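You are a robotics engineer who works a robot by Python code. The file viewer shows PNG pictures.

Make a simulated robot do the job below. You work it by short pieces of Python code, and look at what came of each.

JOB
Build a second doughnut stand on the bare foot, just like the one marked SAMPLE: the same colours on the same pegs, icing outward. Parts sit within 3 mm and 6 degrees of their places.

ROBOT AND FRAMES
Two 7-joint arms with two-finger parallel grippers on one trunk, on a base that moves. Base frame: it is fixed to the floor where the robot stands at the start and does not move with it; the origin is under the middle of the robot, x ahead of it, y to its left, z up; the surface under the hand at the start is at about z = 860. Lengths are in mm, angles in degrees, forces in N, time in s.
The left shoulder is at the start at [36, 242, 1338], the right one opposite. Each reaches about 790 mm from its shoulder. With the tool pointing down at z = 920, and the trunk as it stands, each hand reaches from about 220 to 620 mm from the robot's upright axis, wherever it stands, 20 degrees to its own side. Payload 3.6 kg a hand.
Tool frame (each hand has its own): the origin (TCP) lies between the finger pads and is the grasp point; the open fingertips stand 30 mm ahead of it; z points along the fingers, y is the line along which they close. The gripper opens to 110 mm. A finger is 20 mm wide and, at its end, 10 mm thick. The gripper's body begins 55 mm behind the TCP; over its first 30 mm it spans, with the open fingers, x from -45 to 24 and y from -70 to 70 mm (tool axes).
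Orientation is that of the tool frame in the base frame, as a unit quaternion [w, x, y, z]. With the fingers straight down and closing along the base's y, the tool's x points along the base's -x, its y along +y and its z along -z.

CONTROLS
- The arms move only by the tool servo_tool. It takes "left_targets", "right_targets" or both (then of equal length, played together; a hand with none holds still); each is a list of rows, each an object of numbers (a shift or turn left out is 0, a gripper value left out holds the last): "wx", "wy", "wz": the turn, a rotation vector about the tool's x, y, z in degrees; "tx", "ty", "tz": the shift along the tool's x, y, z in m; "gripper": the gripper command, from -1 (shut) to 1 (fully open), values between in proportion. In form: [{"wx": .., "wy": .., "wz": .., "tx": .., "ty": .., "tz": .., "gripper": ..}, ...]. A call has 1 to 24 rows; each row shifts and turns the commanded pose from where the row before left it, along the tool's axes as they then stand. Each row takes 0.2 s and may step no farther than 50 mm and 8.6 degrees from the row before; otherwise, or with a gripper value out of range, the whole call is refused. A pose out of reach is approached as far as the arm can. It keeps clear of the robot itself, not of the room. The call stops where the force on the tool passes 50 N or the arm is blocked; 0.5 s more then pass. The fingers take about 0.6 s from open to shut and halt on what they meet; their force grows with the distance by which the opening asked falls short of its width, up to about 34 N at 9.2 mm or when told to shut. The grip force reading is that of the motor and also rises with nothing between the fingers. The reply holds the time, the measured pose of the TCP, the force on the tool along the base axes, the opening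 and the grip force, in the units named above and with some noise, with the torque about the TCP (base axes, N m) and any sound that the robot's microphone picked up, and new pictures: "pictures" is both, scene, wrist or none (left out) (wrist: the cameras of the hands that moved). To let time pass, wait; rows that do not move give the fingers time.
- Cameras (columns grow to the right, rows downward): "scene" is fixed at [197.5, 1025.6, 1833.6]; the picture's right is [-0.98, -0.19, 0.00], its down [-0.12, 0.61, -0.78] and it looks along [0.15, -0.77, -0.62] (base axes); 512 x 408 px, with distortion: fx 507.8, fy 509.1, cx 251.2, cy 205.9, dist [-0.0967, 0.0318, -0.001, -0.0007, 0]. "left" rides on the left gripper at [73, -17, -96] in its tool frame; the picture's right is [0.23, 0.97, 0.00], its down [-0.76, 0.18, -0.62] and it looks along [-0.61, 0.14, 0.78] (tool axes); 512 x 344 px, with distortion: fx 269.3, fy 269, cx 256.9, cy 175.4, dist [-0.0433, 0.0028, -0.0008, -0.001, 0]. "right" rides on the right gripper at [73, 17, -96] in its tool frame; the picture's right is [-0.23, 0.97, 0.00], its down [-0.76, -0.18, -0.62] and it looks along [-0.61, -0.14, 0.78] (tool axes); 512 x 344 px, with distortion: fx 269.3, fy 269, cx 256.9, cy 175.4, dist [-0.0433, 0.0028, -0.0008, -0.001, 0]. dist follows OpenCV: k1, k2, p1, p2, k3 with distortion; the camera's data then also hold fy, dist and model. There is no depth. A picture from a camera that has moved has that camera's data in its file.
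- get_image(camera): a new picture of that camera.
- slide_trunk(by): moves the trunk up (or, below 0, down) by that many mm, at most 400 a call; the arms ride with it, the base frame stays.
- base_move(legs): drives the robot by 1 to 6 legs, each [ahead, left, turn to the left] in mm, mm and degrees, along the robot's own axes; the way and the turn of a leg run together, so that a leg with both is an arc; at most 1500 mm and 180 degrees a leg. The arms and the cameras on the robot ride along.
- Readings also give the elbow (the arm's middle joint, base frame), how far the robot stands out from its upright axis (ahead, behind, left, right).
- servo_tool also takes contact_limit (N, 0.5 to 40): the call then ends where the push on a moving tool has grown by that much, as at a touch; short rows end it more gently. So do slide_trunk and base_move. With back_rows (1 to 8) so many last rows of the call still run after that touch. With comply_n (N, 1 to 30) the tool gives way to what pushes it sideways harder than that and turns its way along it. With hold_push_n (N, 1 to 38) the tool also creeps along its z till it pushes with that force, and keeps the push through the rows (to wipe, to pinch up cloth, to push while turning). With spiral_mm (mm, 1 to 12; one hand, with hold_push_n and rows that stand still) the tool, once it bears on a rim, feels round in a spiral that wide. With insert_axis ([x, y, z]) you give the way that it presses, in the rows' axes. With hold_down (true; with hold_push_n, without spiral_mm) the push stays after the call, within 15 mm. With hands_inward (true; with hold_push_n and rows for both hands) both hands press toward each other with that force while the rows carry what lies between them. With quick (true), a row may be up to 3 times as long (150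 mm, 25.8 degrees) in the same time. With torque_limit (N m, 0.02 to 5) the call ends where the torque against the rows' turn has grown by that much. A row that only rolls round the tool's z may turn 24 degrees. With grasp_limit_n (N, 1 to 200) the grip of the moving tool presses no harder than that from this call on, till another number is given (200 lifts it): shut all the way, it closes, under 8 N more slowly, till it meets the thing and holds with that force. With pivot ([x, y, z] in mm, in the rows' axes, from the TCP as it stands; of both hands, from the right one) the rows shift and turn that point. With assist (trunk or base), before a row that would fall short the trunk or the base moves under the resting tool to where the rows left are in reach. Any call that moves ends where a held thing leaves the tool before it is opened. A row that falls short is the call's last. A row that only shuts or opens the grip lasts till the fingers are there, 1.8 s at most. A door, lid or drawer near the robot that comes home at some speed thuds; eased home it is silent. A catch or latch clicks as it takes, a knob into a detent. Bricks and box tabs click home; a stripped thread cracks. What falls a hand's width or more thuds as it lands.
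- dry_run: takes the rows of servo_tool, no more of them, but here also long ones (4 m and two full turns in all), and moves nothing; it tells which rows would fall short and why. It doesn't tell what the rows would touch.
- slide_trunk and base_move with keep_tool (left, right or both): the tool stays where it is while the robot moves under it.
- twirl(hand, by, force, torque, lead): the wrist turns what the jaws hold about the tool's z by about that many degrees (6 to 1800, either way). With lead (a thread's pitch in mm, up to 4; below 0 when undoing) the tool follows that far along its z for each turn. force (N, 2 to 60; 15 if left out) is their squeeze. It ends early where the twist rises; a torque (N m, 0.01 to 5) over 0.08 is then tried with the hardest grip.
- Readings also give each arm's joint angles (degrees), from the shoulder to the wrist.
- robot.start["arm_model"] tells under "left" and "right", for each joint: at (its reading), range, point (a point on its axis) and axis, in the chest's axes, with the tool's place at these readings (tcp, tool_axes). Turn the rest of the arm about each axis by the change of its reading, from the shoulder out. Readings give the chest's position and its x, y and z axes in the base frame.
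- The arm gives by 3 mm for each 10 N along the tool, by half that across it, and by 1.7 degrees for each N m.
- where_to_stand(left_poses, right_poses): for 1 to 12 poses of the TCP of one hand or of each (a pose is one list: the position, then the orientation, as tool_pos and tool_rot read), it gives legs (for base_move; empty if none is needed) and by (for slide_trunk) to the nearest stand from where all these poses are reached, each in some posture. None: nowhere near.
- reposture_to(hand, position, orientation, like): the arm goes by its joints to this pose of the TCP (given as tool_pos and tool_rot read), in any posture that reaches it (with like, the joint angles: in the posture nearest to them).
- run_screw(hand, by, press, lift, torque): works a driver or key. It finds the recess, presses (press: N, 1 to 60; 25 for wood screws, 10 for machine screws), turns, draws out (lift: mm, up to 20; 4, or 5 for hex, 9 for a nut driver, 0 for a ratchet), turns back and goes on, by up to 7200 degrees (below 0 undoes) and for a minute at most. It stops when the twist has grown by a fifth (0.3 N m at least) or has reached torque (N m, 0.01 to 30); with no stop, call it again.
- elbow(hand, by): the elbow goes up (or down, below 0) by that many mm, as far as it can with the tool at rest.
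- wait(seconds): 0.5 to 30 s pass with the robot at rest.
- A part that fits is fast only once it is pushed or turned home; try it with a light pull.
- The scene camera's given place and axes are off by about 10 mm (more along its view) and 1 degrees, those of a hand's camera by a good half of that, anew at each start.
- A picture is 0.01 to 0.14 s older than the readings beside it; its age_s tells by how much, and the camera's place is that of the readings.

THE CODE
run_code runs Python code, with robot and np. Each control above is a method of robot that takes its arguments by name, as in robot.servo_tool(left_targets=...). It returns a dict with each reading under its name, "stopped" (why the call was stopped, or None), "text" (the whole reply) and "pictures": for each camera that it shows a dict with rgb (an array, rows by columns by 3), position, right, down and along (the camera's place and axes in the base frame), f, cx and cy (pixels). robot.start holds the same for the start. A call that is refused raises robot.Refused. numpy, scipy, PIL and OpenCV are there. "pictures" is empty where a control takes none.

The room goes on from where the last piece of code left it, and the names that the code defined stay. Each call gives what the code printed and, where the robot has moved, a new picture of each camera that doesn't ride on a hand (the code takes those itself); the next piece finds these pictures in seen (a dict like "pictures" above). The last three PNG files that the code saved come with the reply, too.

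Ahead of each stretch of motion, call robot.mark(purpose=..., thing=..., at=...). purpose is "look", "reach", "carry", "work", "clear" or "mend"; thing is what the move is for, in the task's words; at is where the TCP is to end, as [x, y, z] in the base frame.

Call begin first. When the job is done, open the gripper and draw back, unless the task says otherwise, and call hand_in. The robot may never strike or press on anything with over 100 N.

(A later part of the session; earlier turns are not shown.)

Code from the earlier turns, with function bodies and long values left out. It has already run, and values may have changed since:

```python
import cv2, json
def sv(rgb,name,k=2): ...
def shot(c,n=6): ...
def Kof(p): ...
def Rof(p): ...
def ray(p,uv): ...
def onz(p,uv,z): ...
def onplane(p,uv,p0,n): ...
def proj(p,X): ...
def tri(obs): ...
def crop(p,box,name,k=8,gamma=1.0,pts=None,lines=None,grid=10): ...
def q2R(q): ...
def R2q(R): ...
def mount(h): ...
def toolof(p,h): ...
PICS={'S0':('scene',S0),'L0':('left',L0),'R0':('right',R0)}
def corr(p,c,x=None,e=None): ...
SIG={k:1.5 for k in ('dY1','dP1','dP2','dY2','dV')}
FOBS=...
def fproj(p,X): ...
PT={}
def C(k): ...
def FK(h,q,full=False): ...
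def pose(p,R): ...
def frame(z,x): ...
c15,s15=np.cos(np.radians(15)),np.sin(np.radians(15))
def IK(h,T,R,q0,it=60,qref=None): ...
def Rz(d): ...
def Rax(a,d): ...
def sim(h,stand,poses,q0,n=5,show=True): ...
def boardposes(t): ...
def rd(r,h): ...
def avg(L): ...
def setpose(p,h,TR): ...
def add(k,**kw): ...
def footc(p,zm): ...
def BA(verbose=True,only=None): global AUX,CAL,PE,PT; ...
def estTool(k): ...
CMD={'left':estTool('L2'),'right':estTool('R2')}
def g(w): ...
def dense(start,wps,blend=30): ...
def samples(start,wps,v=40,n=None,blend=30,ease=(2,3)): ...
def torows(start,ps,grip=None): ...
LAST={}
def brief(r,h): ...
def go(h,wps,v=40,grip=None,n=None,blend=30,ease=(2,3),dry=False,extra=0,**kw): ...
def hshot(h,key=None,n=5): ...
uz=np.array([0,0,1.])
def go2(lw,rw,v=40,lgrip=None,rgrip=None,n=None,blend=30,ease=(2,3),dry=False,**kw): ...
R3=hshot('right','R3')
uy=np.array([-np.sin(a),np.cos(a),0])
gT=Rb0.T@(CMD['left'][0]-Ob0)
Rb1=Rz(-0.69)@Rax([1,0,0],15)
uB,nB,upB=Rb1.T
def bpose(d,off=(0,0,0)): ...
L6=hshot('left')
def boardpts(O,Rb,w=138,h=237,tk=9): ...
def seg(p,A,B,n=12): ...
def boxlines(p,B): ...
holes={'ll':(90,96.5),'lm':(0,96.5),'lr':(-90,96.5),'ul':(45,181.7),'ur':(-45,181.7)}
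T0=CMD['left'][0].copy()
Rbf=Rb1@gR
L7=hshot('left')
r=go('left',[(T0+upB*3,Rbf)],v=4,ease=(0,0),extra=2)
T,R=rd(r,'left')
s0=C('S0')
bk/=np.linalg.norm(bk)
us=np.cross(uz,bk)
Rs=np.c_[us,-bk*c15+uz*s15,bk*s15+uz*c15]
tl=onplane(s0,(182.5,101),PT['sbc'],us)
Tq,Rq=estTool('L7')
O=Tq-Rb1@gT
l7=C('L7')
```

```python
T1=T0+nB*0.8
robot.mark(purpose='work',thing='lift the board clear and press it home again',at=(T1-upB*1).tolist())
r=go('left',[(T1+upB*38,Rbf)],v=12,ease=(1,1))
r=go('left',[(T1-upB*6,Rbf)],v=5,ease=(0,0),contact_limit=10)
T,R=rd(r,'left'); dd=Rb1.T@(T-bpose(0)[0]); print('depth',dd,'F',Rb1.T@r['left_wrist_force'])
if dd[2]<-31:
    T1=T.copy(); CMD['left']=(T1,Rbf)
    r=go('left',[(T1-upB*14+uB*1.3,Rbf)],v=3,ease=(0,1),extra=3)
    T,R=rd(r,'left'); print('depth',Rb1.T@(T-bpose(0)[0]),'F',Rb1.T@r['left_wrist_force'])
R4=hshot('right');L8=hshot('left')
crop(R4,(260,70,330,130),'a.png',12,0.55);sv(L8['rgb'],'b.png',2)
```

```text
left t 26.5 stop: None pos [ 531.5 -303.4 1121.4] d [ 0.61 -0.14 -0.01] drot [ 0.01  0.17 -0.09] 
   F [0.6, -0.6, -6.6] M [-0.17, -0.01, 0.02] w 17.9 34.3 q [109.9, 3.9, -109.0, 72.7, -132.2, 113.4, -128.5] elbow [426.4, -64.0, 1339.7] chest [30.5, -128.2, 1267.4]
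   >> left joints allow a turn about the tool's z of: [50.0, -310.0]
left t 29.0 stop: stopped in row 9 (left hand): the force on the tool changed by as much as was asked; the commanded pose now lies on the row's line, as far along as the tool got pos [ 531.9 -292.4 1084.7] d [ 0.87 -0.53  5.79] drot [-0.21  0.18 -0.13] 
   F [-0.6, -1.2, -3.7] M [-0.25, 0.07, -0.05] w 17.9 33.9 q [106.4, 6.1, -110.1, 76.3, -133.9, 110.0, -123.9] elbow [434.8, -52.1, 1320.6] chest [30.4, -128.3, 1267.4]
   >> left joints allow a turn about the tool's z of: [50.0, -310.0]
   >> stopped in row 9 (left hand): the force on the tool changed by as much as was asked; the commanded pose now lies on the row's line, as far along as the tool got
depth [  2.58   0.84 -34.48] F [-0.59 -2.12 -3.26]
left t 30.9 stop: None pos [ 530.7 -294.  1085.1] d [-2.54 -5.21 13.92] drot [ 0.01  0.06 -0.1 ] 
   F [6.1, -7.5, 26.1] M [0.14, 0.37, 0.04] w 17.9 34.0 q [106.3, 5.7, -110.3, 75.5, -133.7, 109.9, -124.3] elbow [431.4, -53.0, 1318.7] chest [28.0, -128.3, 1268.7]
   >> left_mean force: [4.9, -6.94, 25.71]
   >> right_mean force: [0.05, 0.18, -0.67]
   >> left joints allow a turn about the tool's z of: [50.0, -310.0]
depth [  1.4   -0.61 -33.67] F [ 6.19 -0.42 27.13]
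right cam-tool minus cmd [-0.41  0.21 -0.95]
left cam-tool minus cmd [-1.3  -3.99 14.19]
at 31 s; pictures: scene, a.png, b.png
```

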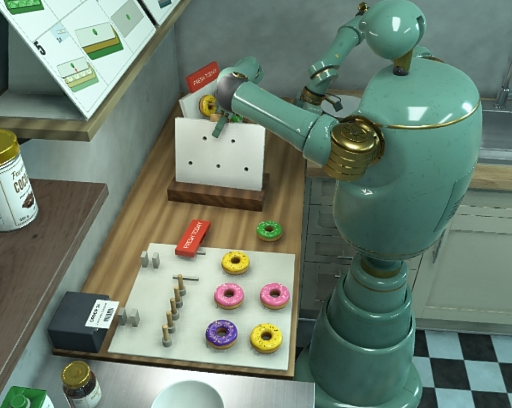

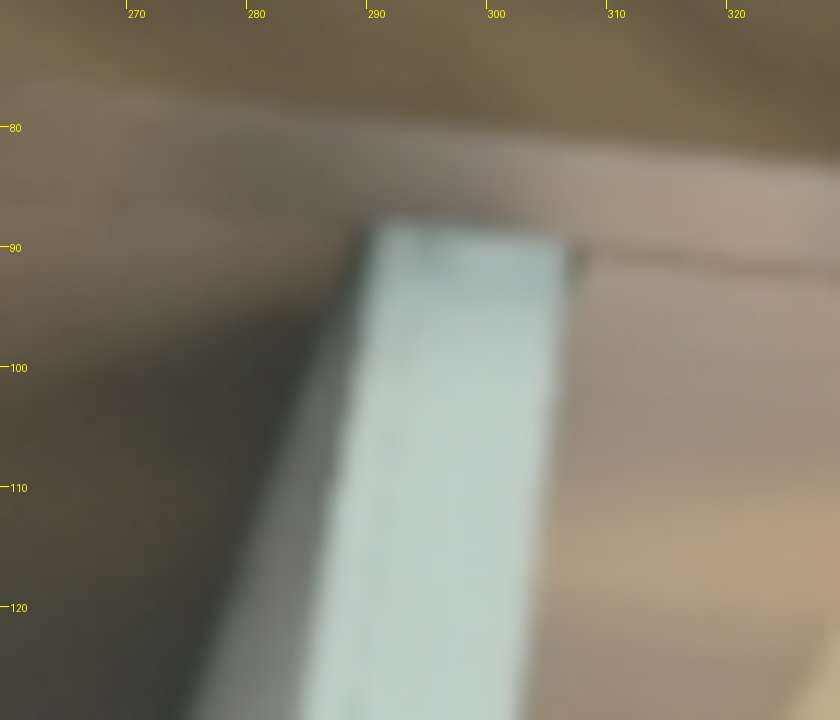

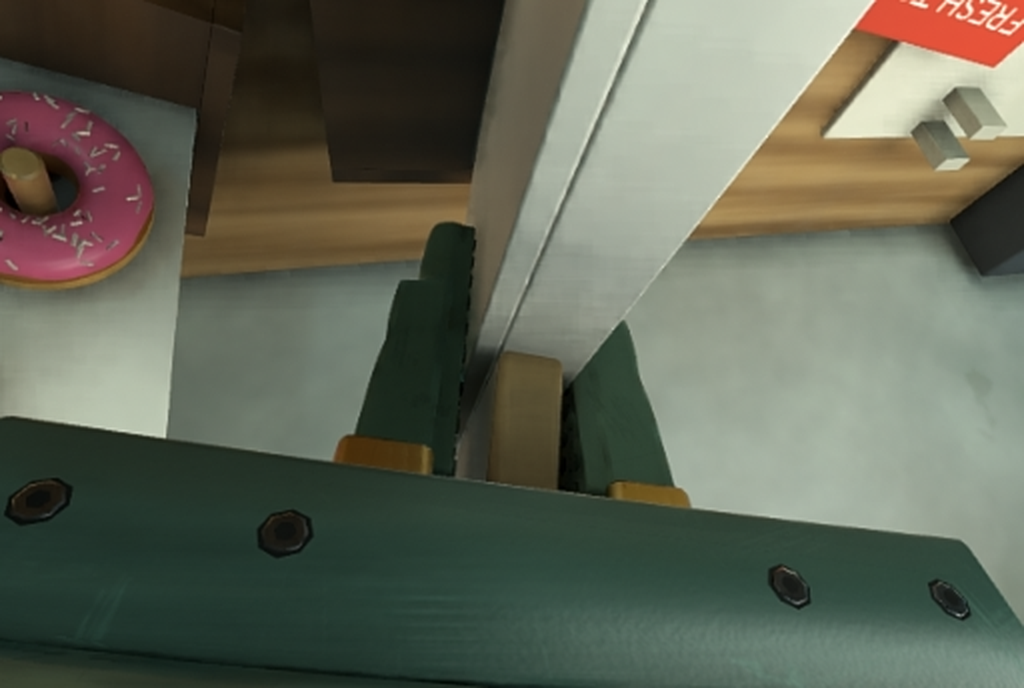

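```python
robot.mark(purpose='work',thing='try the board with a light pull',at=(T1+upB*1).tolist())
r=go('left',[(T1+upB*2.2,Rbf)],v=6,ease=(0,2),extra=2)
T,R=rd(r,'left'); print('depth',Rb1.T@(T-bpose(0)[0]),'F',Rb1.T@r['left_wrist_force'])
L9=hshot('left'); sv(L9['rgb'],'a.png',2)
def shift(pa,pb,box):
    x0,y0,x1,y1=box; A=cv2.cvtColor(pa['rgb'].astype(np.float32),cv2.COLOR_RGB2GRAY);Bq=cv2.cvtColor(pb['rgb'].astype(np.float32),cv2.COLOR_RGB2GRAY)
    Wm=np.array([[1,0,x0],[0,1,y0]],np.float32); cc,Wm=cv2.findTransformECC(A[y0:y1,x0:x1],Bq,Wm,cv2.MOTION_TRANSLATION,(3,100,1e-6),None,1); return Wm[:,2]-[x0,y0],round(cc,3)
print(shift(L8,L9,(445,35,505,90)),shift(L8,L9,(10,50,100,140)))
```

```text
left t 32.2 stop: None pos [ 529.  -294.1 1087.1] d [-2.89 -1.13  0.27] drot [-0.1  -0.29 -0.17] 
   F [0.1, -0.3, -6.1] M [-0.23, -0.13, -0.08] w 17.9 33.2 q [106.9, 5.7, -110.5, 76.4, -133.6, 110.0, -123.6] elbow [432.5, -55.0, 1322.1] chest [31.6, -127.8, 1267.4]
   >> left_mean force: [0.73, -0.04, -6.34]
   >> right_mean force: [-0.3, 0.01, 0.02]
   >> left joints allow a turn about the tool's z of: [50.0, -310.0]
depth [ -0.3   -0.21 -31.71] F [ 0.1  -1.87 -5.81]
left cam-tool minus cmd [-0.22  0.37  0.27]
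(array([ 0.12, -0.92]), 0.996) (array([ 1.14, -2.46]), 0.959)
at 32 s; pictures: scene, a.png
```

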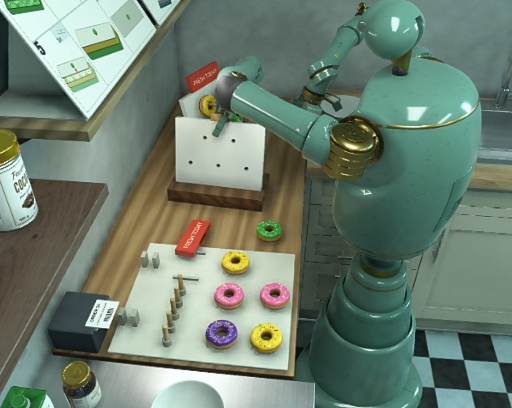

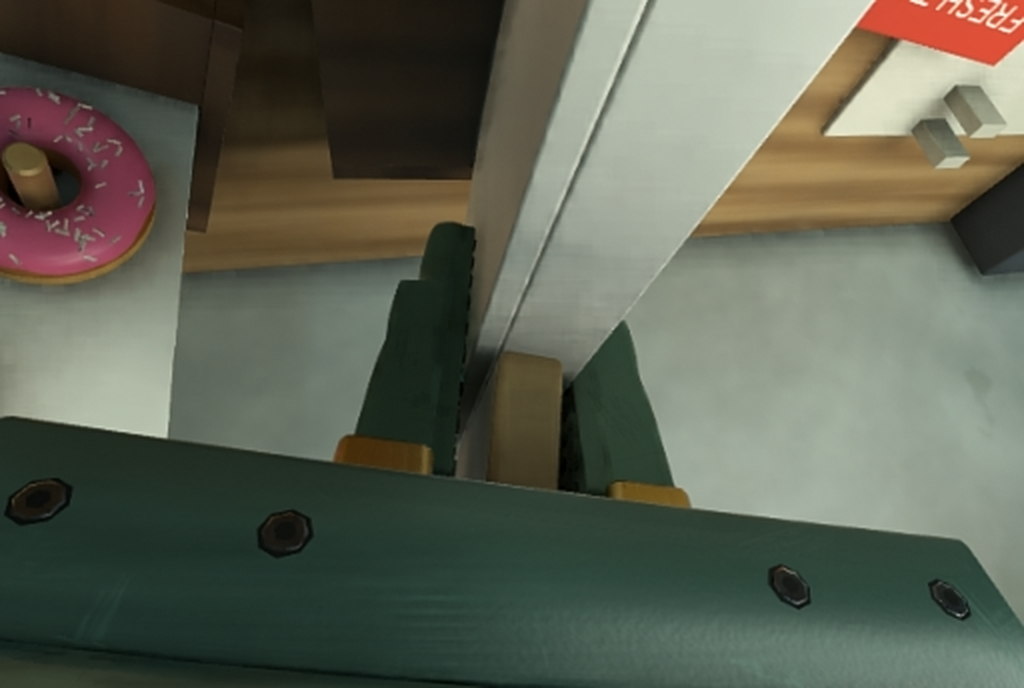

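```python
robot.mark(purpose='carry',thing='board down to the bottom of the slot',at=T1.tolist())
r=go('left',[(T1-upB*2.5-nB*1.0,Rbf)],v=3,ease=(0,0))
Ra=hshot('right')
robot.mark(purpose='clear',thing='board',at=T1.tolist())
r=robot.servo_tool(left_targets=[{'gripper':g(26)},{'gripper':g(50)}]); LAST['r']=r; brief(r,'left')
Rb_=hshot('right');L9=hshot('left');S5=shot('scene',10)
print(shift(Ra,Rb_,(265,175,305,205)),shift(Ra,Rb_,(280,75,320,105)),shift(R3,Rb_,(215,40,350,85)))
sv(L9['rgb'],'a.png',2); crop(Rb_,(200,40,370,215),'b.png',5,0.55)
```

```text
left t 33.0 stop: None pos [ 531.1 -294.9 1084.6] d [-0.8  -2.18  2.57] drot [-0.11 -0.05 -0.14] 
   F [4.0, -0.6, -0.7] M [-0.06, 0.02, -0.01] w 17.9 34.1 q [106.6, 5.5, -110.6, 75.8, -133.5, 109.9, -123.8] elbow [433.8, -56.9, 1320.4] chest [31.6, -127.8, 1267.6]
   >> left joints allow a turn about the tool's z of: [50.0, -310.0]
right cam-tool minus cmd [ 1.28 -0.98 -1.22]
left t 34.8 stop: None pos [ 530.9 -294.8 1085. ] d [-1.   -2.08  2.97] drot [-0.08 -0.03 -0.25] 
   F [0.1, 0.1, 0.1] M [-0.02, -0.03, -0.01] w 49.9 0.0 q [106.6, 5.5, -110.6, 75.8, -133.4, 109.8, -123.8] elbow [432.8, -56.6, 1319.7] chest [30.2, -129.3, 1268.6]
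   >> left_mean force: [-0.03, -0.25, -0.63]
   >> right_mean force: [-0.03, 0.05, 0.05]
   >> left joints allow a turn about the tool's z of: [50.0, -310.0]
right cam-tool minus cmd [ 0.33 -0.01 -0.34]
left cam-tool minus cmd [-1.18 -0.27  3.44]
(array([-4.44,  0.13]), 0.98) (array([-0.56,  0.31]), 0.997) (array([-0.15,  0.32]), 0.887)
at 35 s; pictures: scene, a.png, b.png
```

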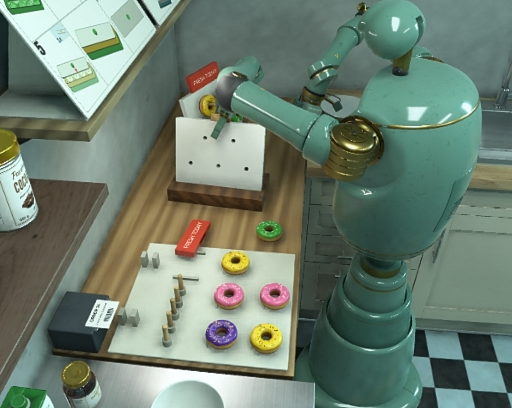

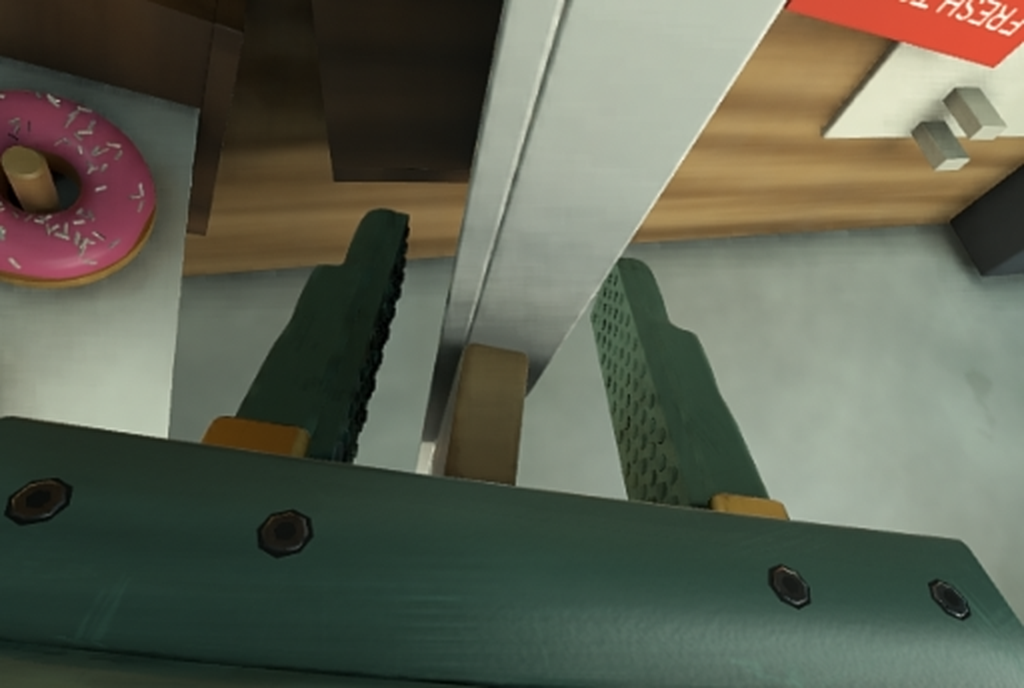

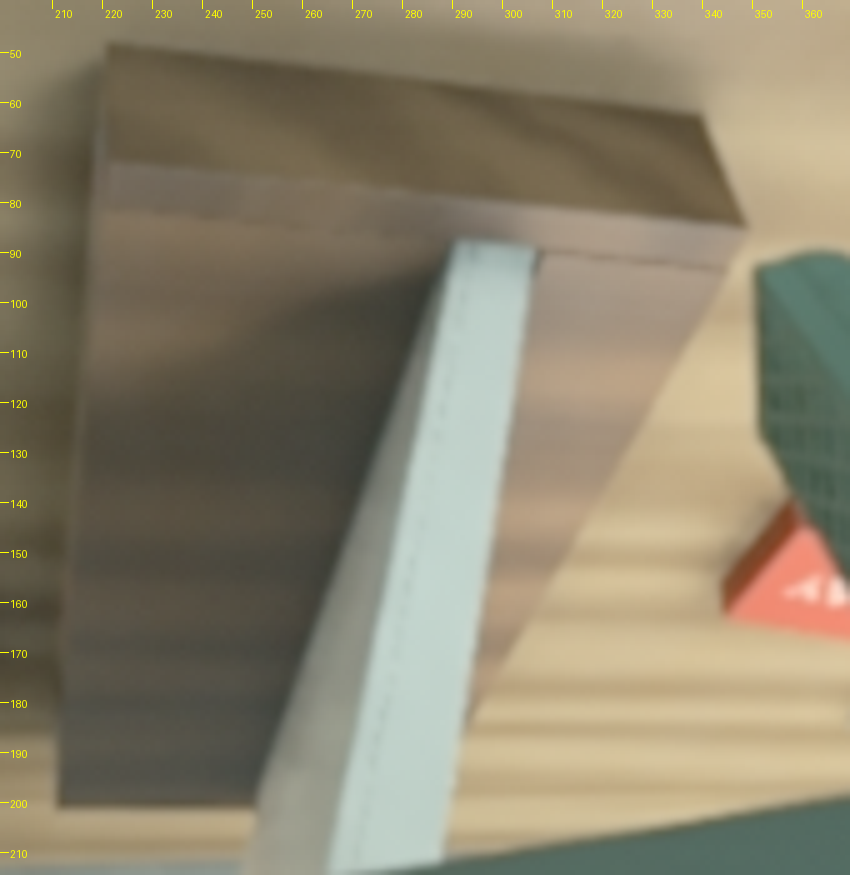

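```python
Tm,Rm=toolof(L9,'left'); CMD['left']=(Tm,Rm)
Rdown=frame([0,0,-1],-uy)
pegs=[np.array([528.1,192.6,928.2])+i*np.array([-2.575,39.875,0]) for i in range(5)]
Tback=Tm-Rbf[:,2]*92
W=[(Tback,Rbf),([505,-170,1150],Rz(25)@Rax([1,0,0],-8)@Rbf),(pegs[0]+[0,-25,110],Rdown),(pegs[0]+[0,0,55],Rdown)]
go('left',W,dry=True)
robot.mark(purpose='clear',thing='board',at=Tback.tolist())
r=go('left',W[:1],v=35,ease=(1,0))
robot.mark(purpose='reach',thing='first peg',at=(pegs[0]+[0,0,-8]).tolist())
if not r['stopped']: r=go('left',W[1:],v=40,grip={4:36},ease=(1,3),blend=50)
L10=hshot('left','L10');S5=shot('scene',12)
crop(L10,(150,0,400,220),'a.png',5,1,pts=fproj(C('L10'),pegs))
crop(S5,(160,95,280,215),'b.png',9,1)
```

```text
20 rows
every row is in reach
left t 36.7 stop: None pos [ 490.7 -313.8 1162.2] d [-0.97  1.21 -3.57] drot [0.29 0.02 0.2 ] 
   F [-0.5, 0.9, -0.5] M [0.0, 0.0, -0.01] w 49.9 0.0 q [116.4, 1.0, -108.9, 75.7, -127.4, 117.6, -127.2] elbow [411.4, -70.9, 1370.9] chest [30.3, -129.3, 1268.6]
   >> left joints allow a turn about the tool's z of: [50.0, -310.0]
left t 40.6 stop: None pos [525.5 193.8 981.1] d [-2.6  1.2 -2.1] drot [0.32 0.17 0.22] 
   F [-0.2, 0.7, -0.4] M [0.03, 0.02, 0.0] w 36.0 0.0 q [94.3, 93.7, -107.3, 108.3, -121.4, 87.4, -69.5] elbow [302.3, 352.9, 1258.0] chest [30.3, -129.1, 1269.0]
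   >> left joints allow a turn about the tool's z of: [100.0, -240.0]
left cam-tool minus cmd [-2.49  2.56 -1.88]
at 41 s; pictures: scene, a.png, b.png
```

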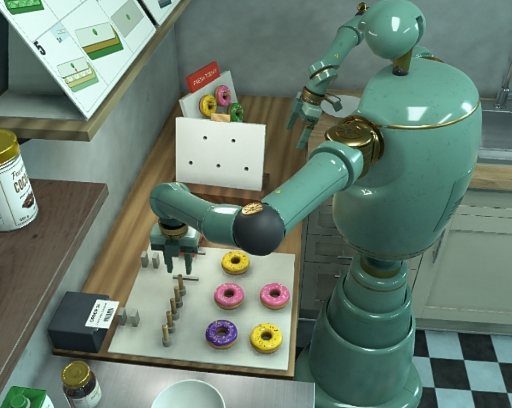

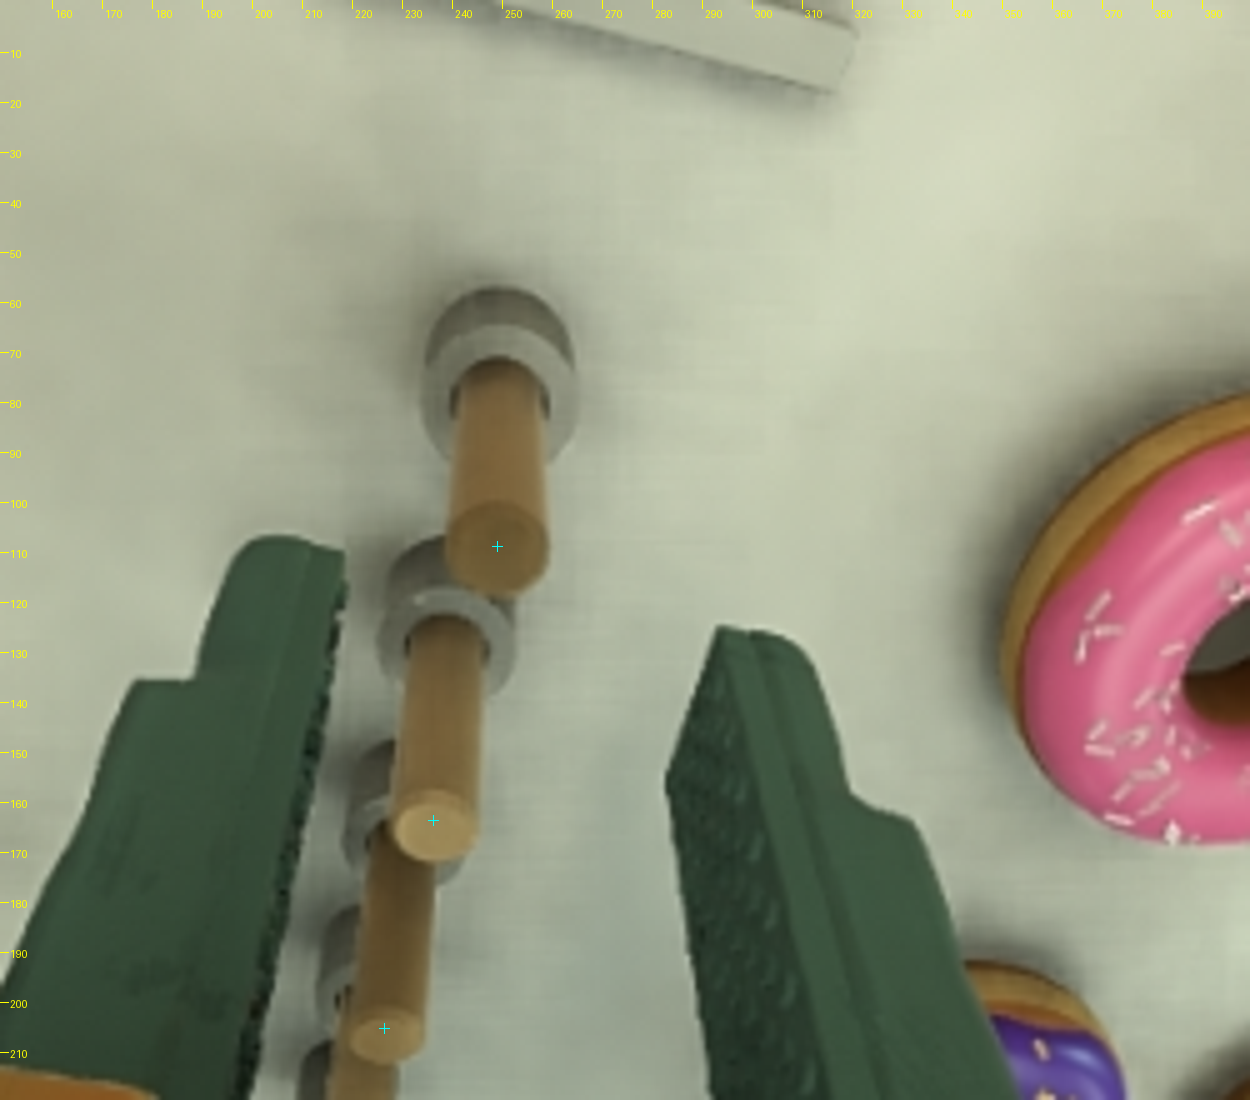

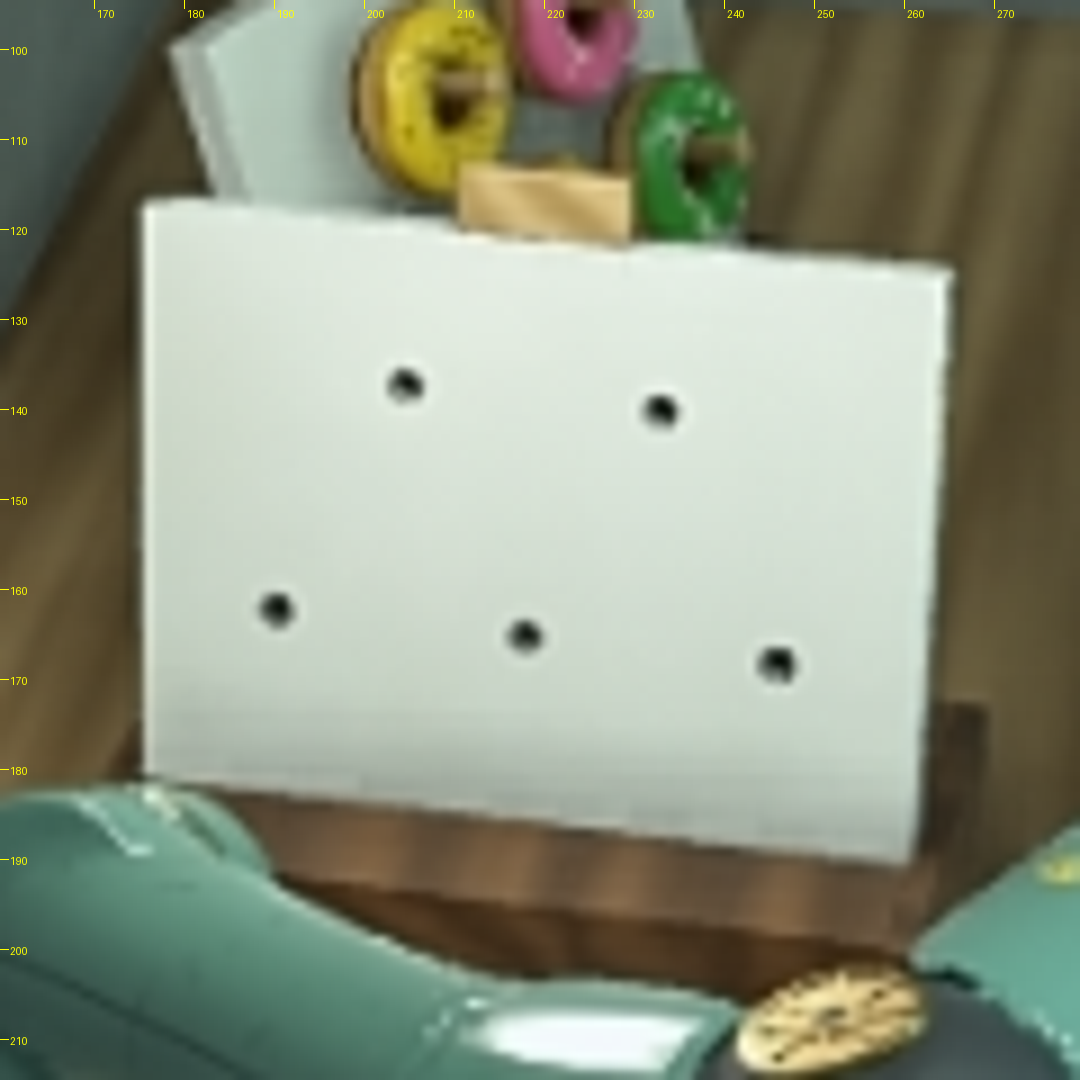

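```python
add('L10',peg1=(249.1,109.3),peg2=(236.4,164.4),peg3=(227,206.3))
FOBS['left']+=[((9.5,18),(293.1,124.7)),((-9.5,18),(282.5,155.5)),((9.5,-18),(218.5,109.9))]
BA(only=['peg%d'%i for i in range(1,6)])
CMD['left']=estTool('L10'); print(CMD['left'][0])
A_=np.c_[np.ones(5),np.arange(5)]; pegs=list(A_@np.linalg.lstsq(A_,np.array([PT['peg%d'%i] for i in range(1,6)]),rcond=None)[0]); print(pegs)
Tg=pegs[0]+[0,0,-8]
robot.mark(purpose='reach',thing='first peg',at=Tg.tolist())
r=go('left',[(Tg+[0,0,40],Rdown),(Tg,Rdown)],v=20,ease=(1,2),grip={-2:26})
L11=hshot('left')
r=robot.servo_tool(left_targets=[{'gripper':-1}]); LAST['r']=r; brief(r,'left')
L12=hshot('left')
tl=corr(PICS['Tleft'][1],'left')
def circ(p,c,R,r,n=40):
    th=np.linspace(0,2*np.pi,n); return fproj(p,np.array(c,float)+np.outer(np.cos(th),R[:,0])*r+np.outer(np.sin(th),R[:,1])*r)
I3=np.eye(3)
crop(L11,(200,60,320,230),'a.png',6,1,lines=[circ(tl,[0,0,-8],I3,6),circ(tl,[0,0,40],I3,6)])
crop(L12,(200,60,320,230),'b.png',6,1,lines=[circ(tl,[0,0,-8],I3,6),circ(tl,[0,0,40],I3,6)])
```

```text
left [[0.5, -0.0], [0.1, -0.1], [0.2, 0.3], [-0.6, 1.1], [-0.5, 0.3], [-1.1, 0.4], [0.3, -0.1], [-1.0, 0.1], [-1.0, 0.1], [1.4, 0.2]]
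right [[0.0, -0.6], [0.4, 0.3], [-0.4, 0.2], [-0.7, -0.7]]
peg1 [528.1 192.6 928.4] L0[0.2, 0.1] S0[-0.3, -0.1] R0[-0.2, 0.1] L1[-0.1, 0.1] L3[0.0, 0.2] L10[0.1, 0.1]
peg2 [525.6 232.5 928.5] L0[0.3, -0.0] S0[0.1, -0.1] R0[-0.3, -0.3] L3[0.0, 0.1] L10[-0.1, -0.0]
peg3 [522.7 272.5 928.4] L0[0.1, 0.1] S0[0.1, 0.3] L3[0.1, 0.2] L10[-0.1, -0.2]
peg4 [520.3 312.3 928.3] L0[0.3, 0.2] S0[-0.2, -0.4] L3[0.3, -0.1]
peg5 [517.6 352.  928.4] L0[0.1, 0.1] S0[-0.0, -0.0] L3[0.1, -0.2]
{'scene': array([ -3.22,   1.83, -15.7 ,   0.79,   0.58,   0.11]), 'left': array([ 0.94,  0.71,  8.28, -0.35,  0.44,  0.57]), 'right': array([ 4.61,  4.42, -0.98, -0.11,  0.28,  0.17])} [863.69  29.37] cost 68.95250554059467 
sd [3.71 3.35 3.23 0.12 0.15 0.14 0.34 0.63 0.77 0.11 0.1  0.08 0.49 0.73 0.86 0.11 0.11 0.09 1.19 0.87] pt sd [0.52 0.62 1.09]
{'L0': array([ 0.39,  0.13, -0.44, -0.01,  0.02,  0.03]), 'R0': array([ 0.71, -0.18, -0.3 ,  0.02,  0.04, -0.  ]), 'L1': array([-0.17, -0.18,  0.18, -0.01, -0.04, -0.04]), 'L2': array([ 0.07,  0.61, -0.04, -0.03,  0.  , -0.  ]), 'R1': array([-0.03, -0.05, -0.2 , -0.  , -0.  , -0.01]), 'R2': array([ 0.3 ,  1.04,  0.22, -0.05,  0.02,  0.02]), 'L3': array([ 0.36, -0.65, -0.38,  0.04,  0.06, -0.02]), 'R3': array([-0.32, -0.02,  0.03,  0.02, -0.04, -0.  ]), 'L6': array([-0.11, -0.33,  0.94, -0.01, -0.03, -0.03]), 'L7': array([ 0.56, -0.76, -1.48,  0.04,  0.04,  0.06]), 'L10': array([-0.15, -0.3 ,  0.09,  0.01, -0.01,  0.01])}
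[525.77 194.34 980.94]
[array([528.14, 192.65, 928.42]), array([525.5 , 232.52, 928.41]), array([522.86, 272.38, 928.4 ]), array([520.21, 312.25, 928.39]), array([517.57, 352.11, 928.38])]
left t 41.9 stop: None pos [529.5 191.4 921.5] d [ 1.36 -1.25  1.08] drot [ 0.09 -0.24 -0.35] 
   F [-0.7, -0.2, -0.4] M [0.05, -0.01, -0.03] w 25.9 0.0 q [87.6, 88.6, -112.0, 103.3, -117.8, 72.5, -63.4] elbow [323.4, 341.2, 1252.4] chest [30.2, -128.9, 1269.0]
   >> left joints allow a turn about the tool's z of: [110.0, -230.0]
left cam-tool minus cmd [ 0.02 -0.75  1.75]
left t 42.5 stop: None pos [529.2 191.5 921.2] d [ 1.06 -1.15  0.78] drot [ 0.09 -0.24 -0.35] 
   F [0.2, -0.1, 0.2] M [0.04, -0.01, 0.04] w 10.6 34.1 q [87.7, 88.6, -111.9, 103.3, -117.8, 72.6, -63.5] elbow [323.4, 341.2, 1252.4] chest [30.1, -129.0, 1269.0]
   >> left_mean force: [-0.11, -0.06, 0.23]
   >> right_mean force: [-0.18, -0.03, -0.04]
   >> left joints allow a turn about the tool's z of: [110.0, -230.0]
left cam-tool minus cmd [ 1.12 -0.75  2.67]
at 43 s; pictures: scene, a.png, b.png
```

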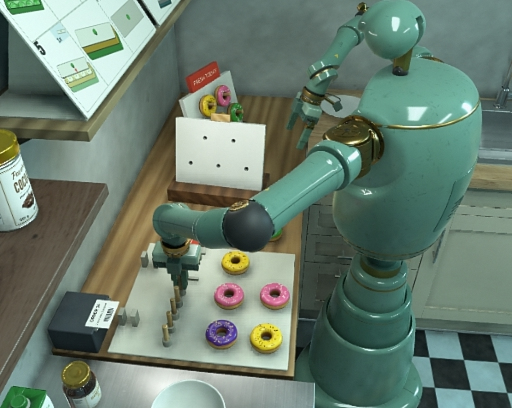

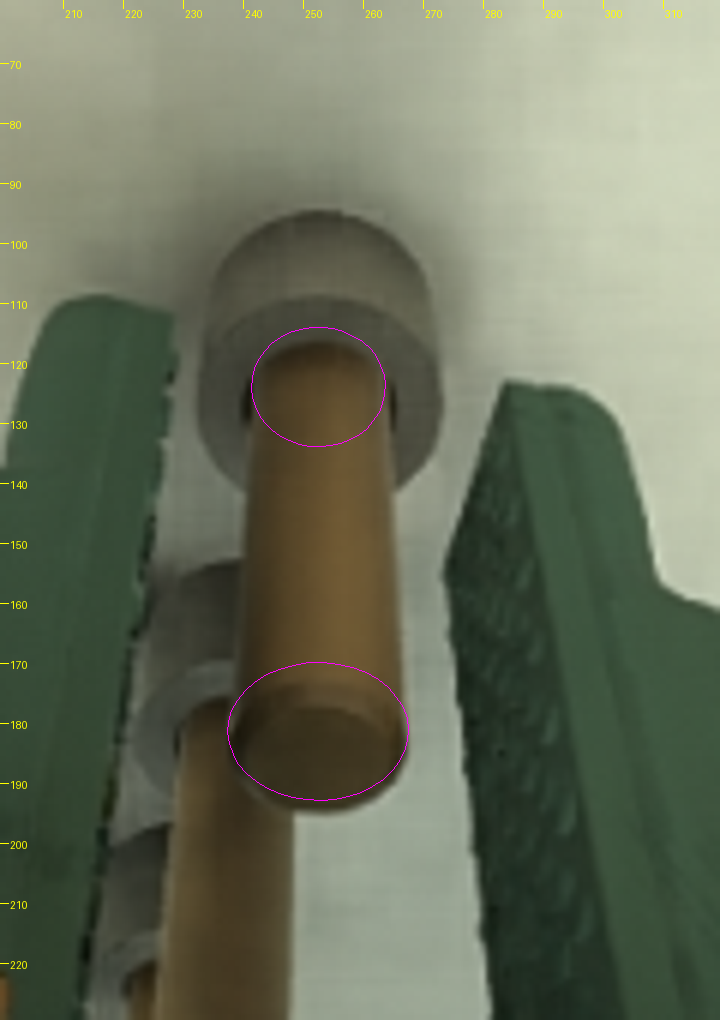

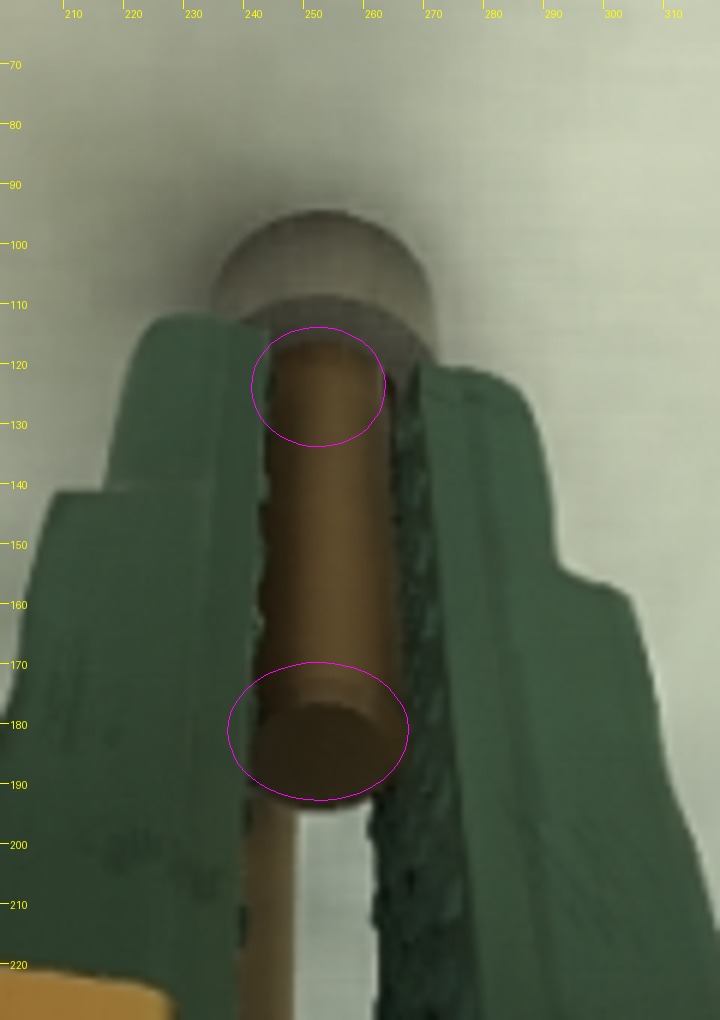

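```python
s0=C('S0')
Rb2=Rz(-0.69)@Rax([1,0,0],16.7); uB,nB,upB=Rb2.T
O2=np.array([532.4,-235.5,869.8])
H={k:O2+Rb2@np.array([u,9,v]) for k,(u,v) in holes.items()}
def blob(p,uv,rad=4):
    u0,v0=int(round(uv[0])),int(round(uv[1])); G=p['rgb'].mean(2)[v0-rad:v0+rad+1,u0-rad:u0+rad+1]
    bg=np.median(np.r_[G[0],G[-1],G[:,0],G[:,-1]]); w=np.clip((bg-G)/bg-0.06,0,0.4); yy,xx=np.mgrid[-rad:rad+1,-rad:rad+1]
    return (u0+(w*xx).sum()/w.sum(),v0+(w*yy).sum()/w.sum())
HS={k:blob(S5,fproj(s0,X)[0]) for k,X in H.items()}
for k in H: print(k,H[k],Rb2.T@(onplane(s0,HS[k],H[k],nB)-H[k]))
Rins=frame(-nB,upB)
tip=np.array([-1.3,0,57.5])
def ppose(k,d,tip=None): return H[k]+nB*d-Rins@(globals()['tip'] if tip is None else tip),Rins
Tg=CMD['left'][0]
W=[(Tg+[0,0,60],Rdown),([530,0,1020],Rax([1,0,0],-45)@Rz(-3)@Rdown),ppose('lm',60),ppose('lm',30)]
go('left',W,dry=True)
robot.mark(purpose='carry',thing='first peg to the lower middle hole',at=ppose('lm',-14)[0].tolist())
r=go('left',W,v=36,blend=40)
L13=hshot('left','L13');R5=hshot('right')
crop(L13,(0,0,512,260),'a.png',3,1,pts=fproj(C('L13'),list(H.values())))
crop(L13,(200,60,320,230),'b.png',6,0.8,lines=[circ(tl,[-1.3,0,-7],I3,6),circ(tl,tip,I3,6)])
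```

```text
ll [ 622.16 -255.69  964.82] [ 0.2  -0.    0.25]
lm [ 532.17 -254.61  964.82] [0.3  0.   0.64]
lr [ 442.18 -253.52  964.82] [0.75 0.   0.61]
ul [ 576.87 -279.63 1046.42] [0.82 0.   0.31]
ur [ 486.88 -278.55 1046.42] [ 0.94 -0.    0.28]
14 rows
every row is in reach
left t 46.1 stop: None pos [ 531.1 -171.6  993.4] d [-2.07 -0.42  2.19] drot [-0.2  -0.46 -0.48] 
   F [0.1, 0.1, -0.1] M [0.01, 0.0, 0.02] w 10.6 34.1 q [63.0, 60.1, -88.6, 96.5, -12.9, 27.2, -119.7] elbow [408.0, 239.5, 1174.3] chest [30.4, -129.0, 1269.1]
   >> left joints allow a turn about the tool's z of: [80.0, -340.0]
left cam-tool minus cmd [-1.28 -0.39  2.32]
right cam-tool minus cmd [ 0.34 -0.02 -0.33]
at 46 s; pictures: scene, a.png, b.png
```

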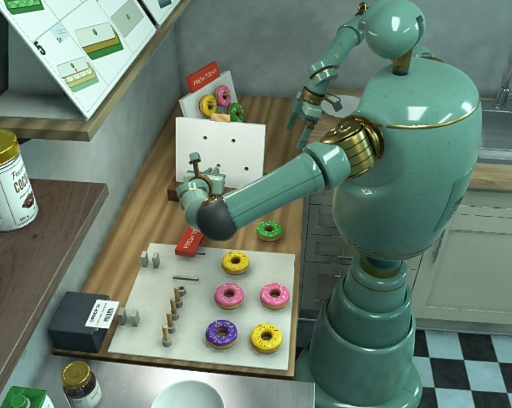

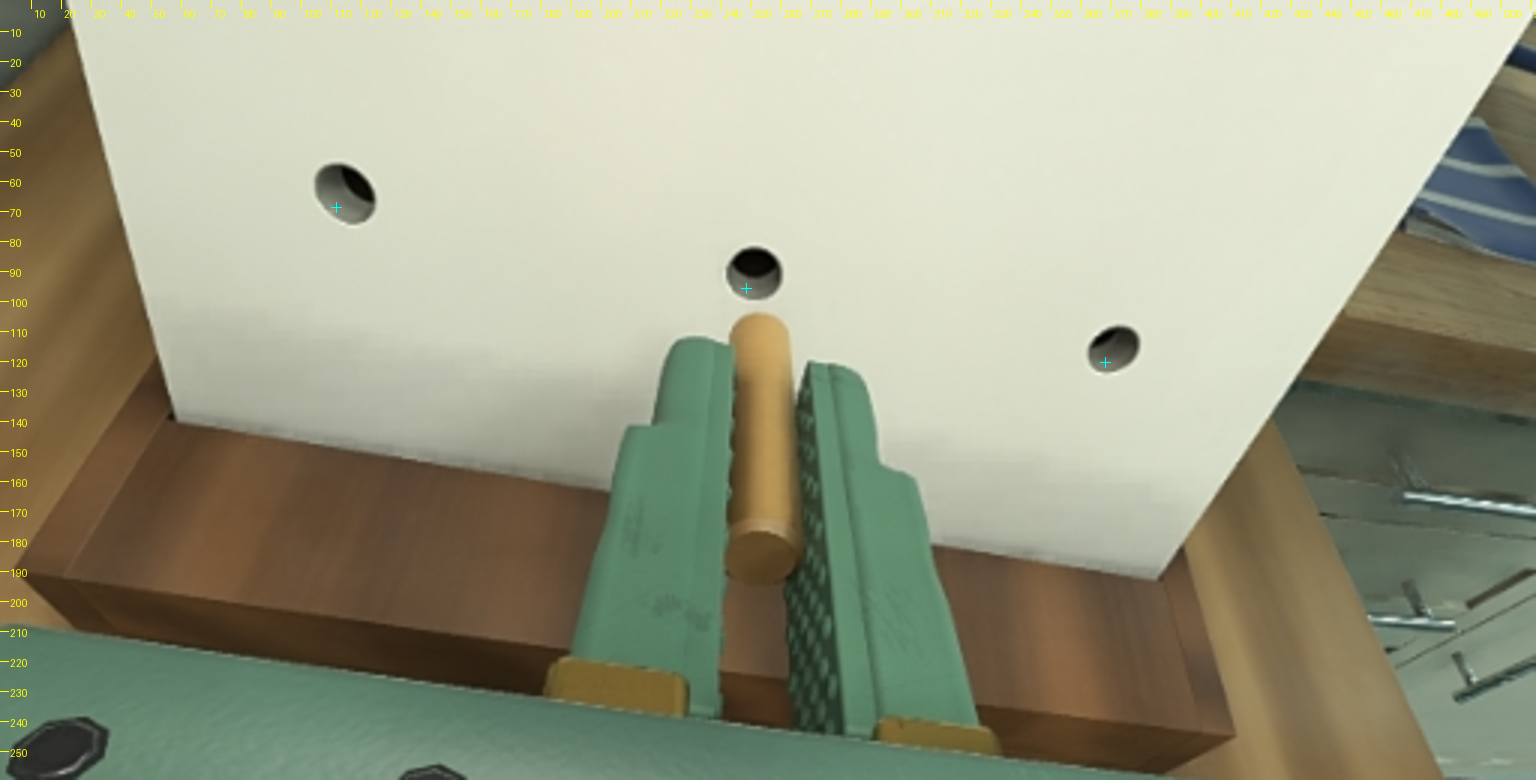

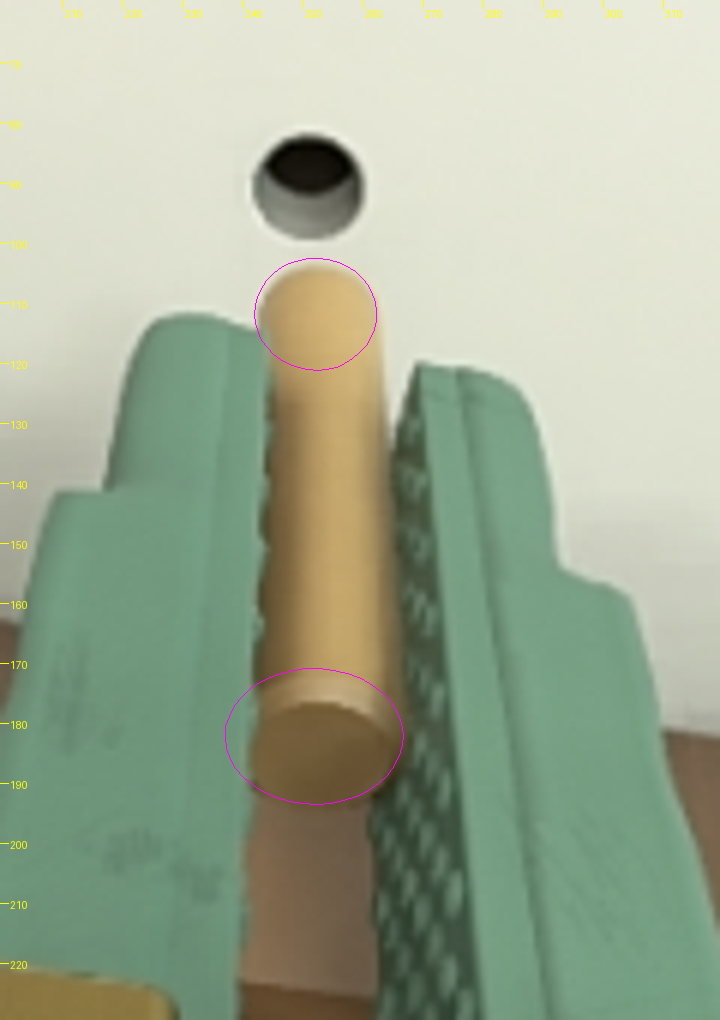

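```python
l13=C('L13')
print(fproj(l13,[PT['fNFt'],PT['fFFt'],PT['sNF'],PT['sFF']]))
from scipy.ndimage import map_coordinates, gaussian_filter
def holefit(p,uv,rmax=16):
    G=p['rgb'].mean(2); c=np.array(uv,float)
    for it in range(2):
        pts=[]
        for a in np.linspace(0,2*np.pi,48,endpoint=False):
            d=np.array([np.cos(a),np.sin(a)]); rr=np.arange(4,rmax,0.1); v=map_coordinates(G,[c[1]+rr*d[1],c[0]+rr*d[0]],order=1)
            if it==0: pts.append(v[-1]);continue
            j=np.where(v>bg*0.94)[0]
            if len(j)==0: continue
            j=j[0]; lo=v[max(j-18,0)]; th=(lo+bg)/2; k=j
            while k>0 and v[k]>th: k-=1
            pts.append(c+rr[k]*d)
        if it==0: bg=np.percentile(pts,60)
    return np.array(pts)
HP={k:holefit(L13,uv,rm) for k,uv,rm in (('ll',(110,64),17),('lm',(249.3,90.3),12),('lr',(370.7,116),15))}
HC={k:np.array(cv2.fitEllipse(v.astype(np.float32))[0]) for k,v in HP.items()}; print(HC)
for k in HP:
    X=np.array([Rb2.T@(onplane(l13,uv,H[k],nB)-H[k]) for uv in HP[k]]); print(k,cv2.fitEllipse(X[:,[0,2]].astype(np.float32)))
crop(L13,(0,110,100,215),'a.png',9,0.6,pts=fproj(l13,[PT['fFFt'],PT['sFF']]))
crop(L13,(340,160,440,265),'b.png',9,0.6,pts=fproj(l13,[PT['fNFt'],PT['sNF']]))
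```

```text
[[410.14 247.75]
 [  1.4  194.77]
 [384.98 195.89]
 [ 52.01 142.79]]
{'ll': array([114.57,  64.03]), 'lm': array([251.03,  90.85]), 'lr': array([370.8 , 115.96])}
ll ((-2.2205209732055664, 3.3459603786468506), (12.212501525878906, 12.612353324890137), 125.77128601074219)
lm ((-1.1166064739227295, 3.510401725769043), (12.129711151123047, 12.496356964111328), 92.27665710449219)
lr ((-0.5188596248626709, 3.6364614963531494), (12.172691345214844, 12.50705623626709), 61.76694107055664)
at 46 s; pictures: a.png, b.png
```

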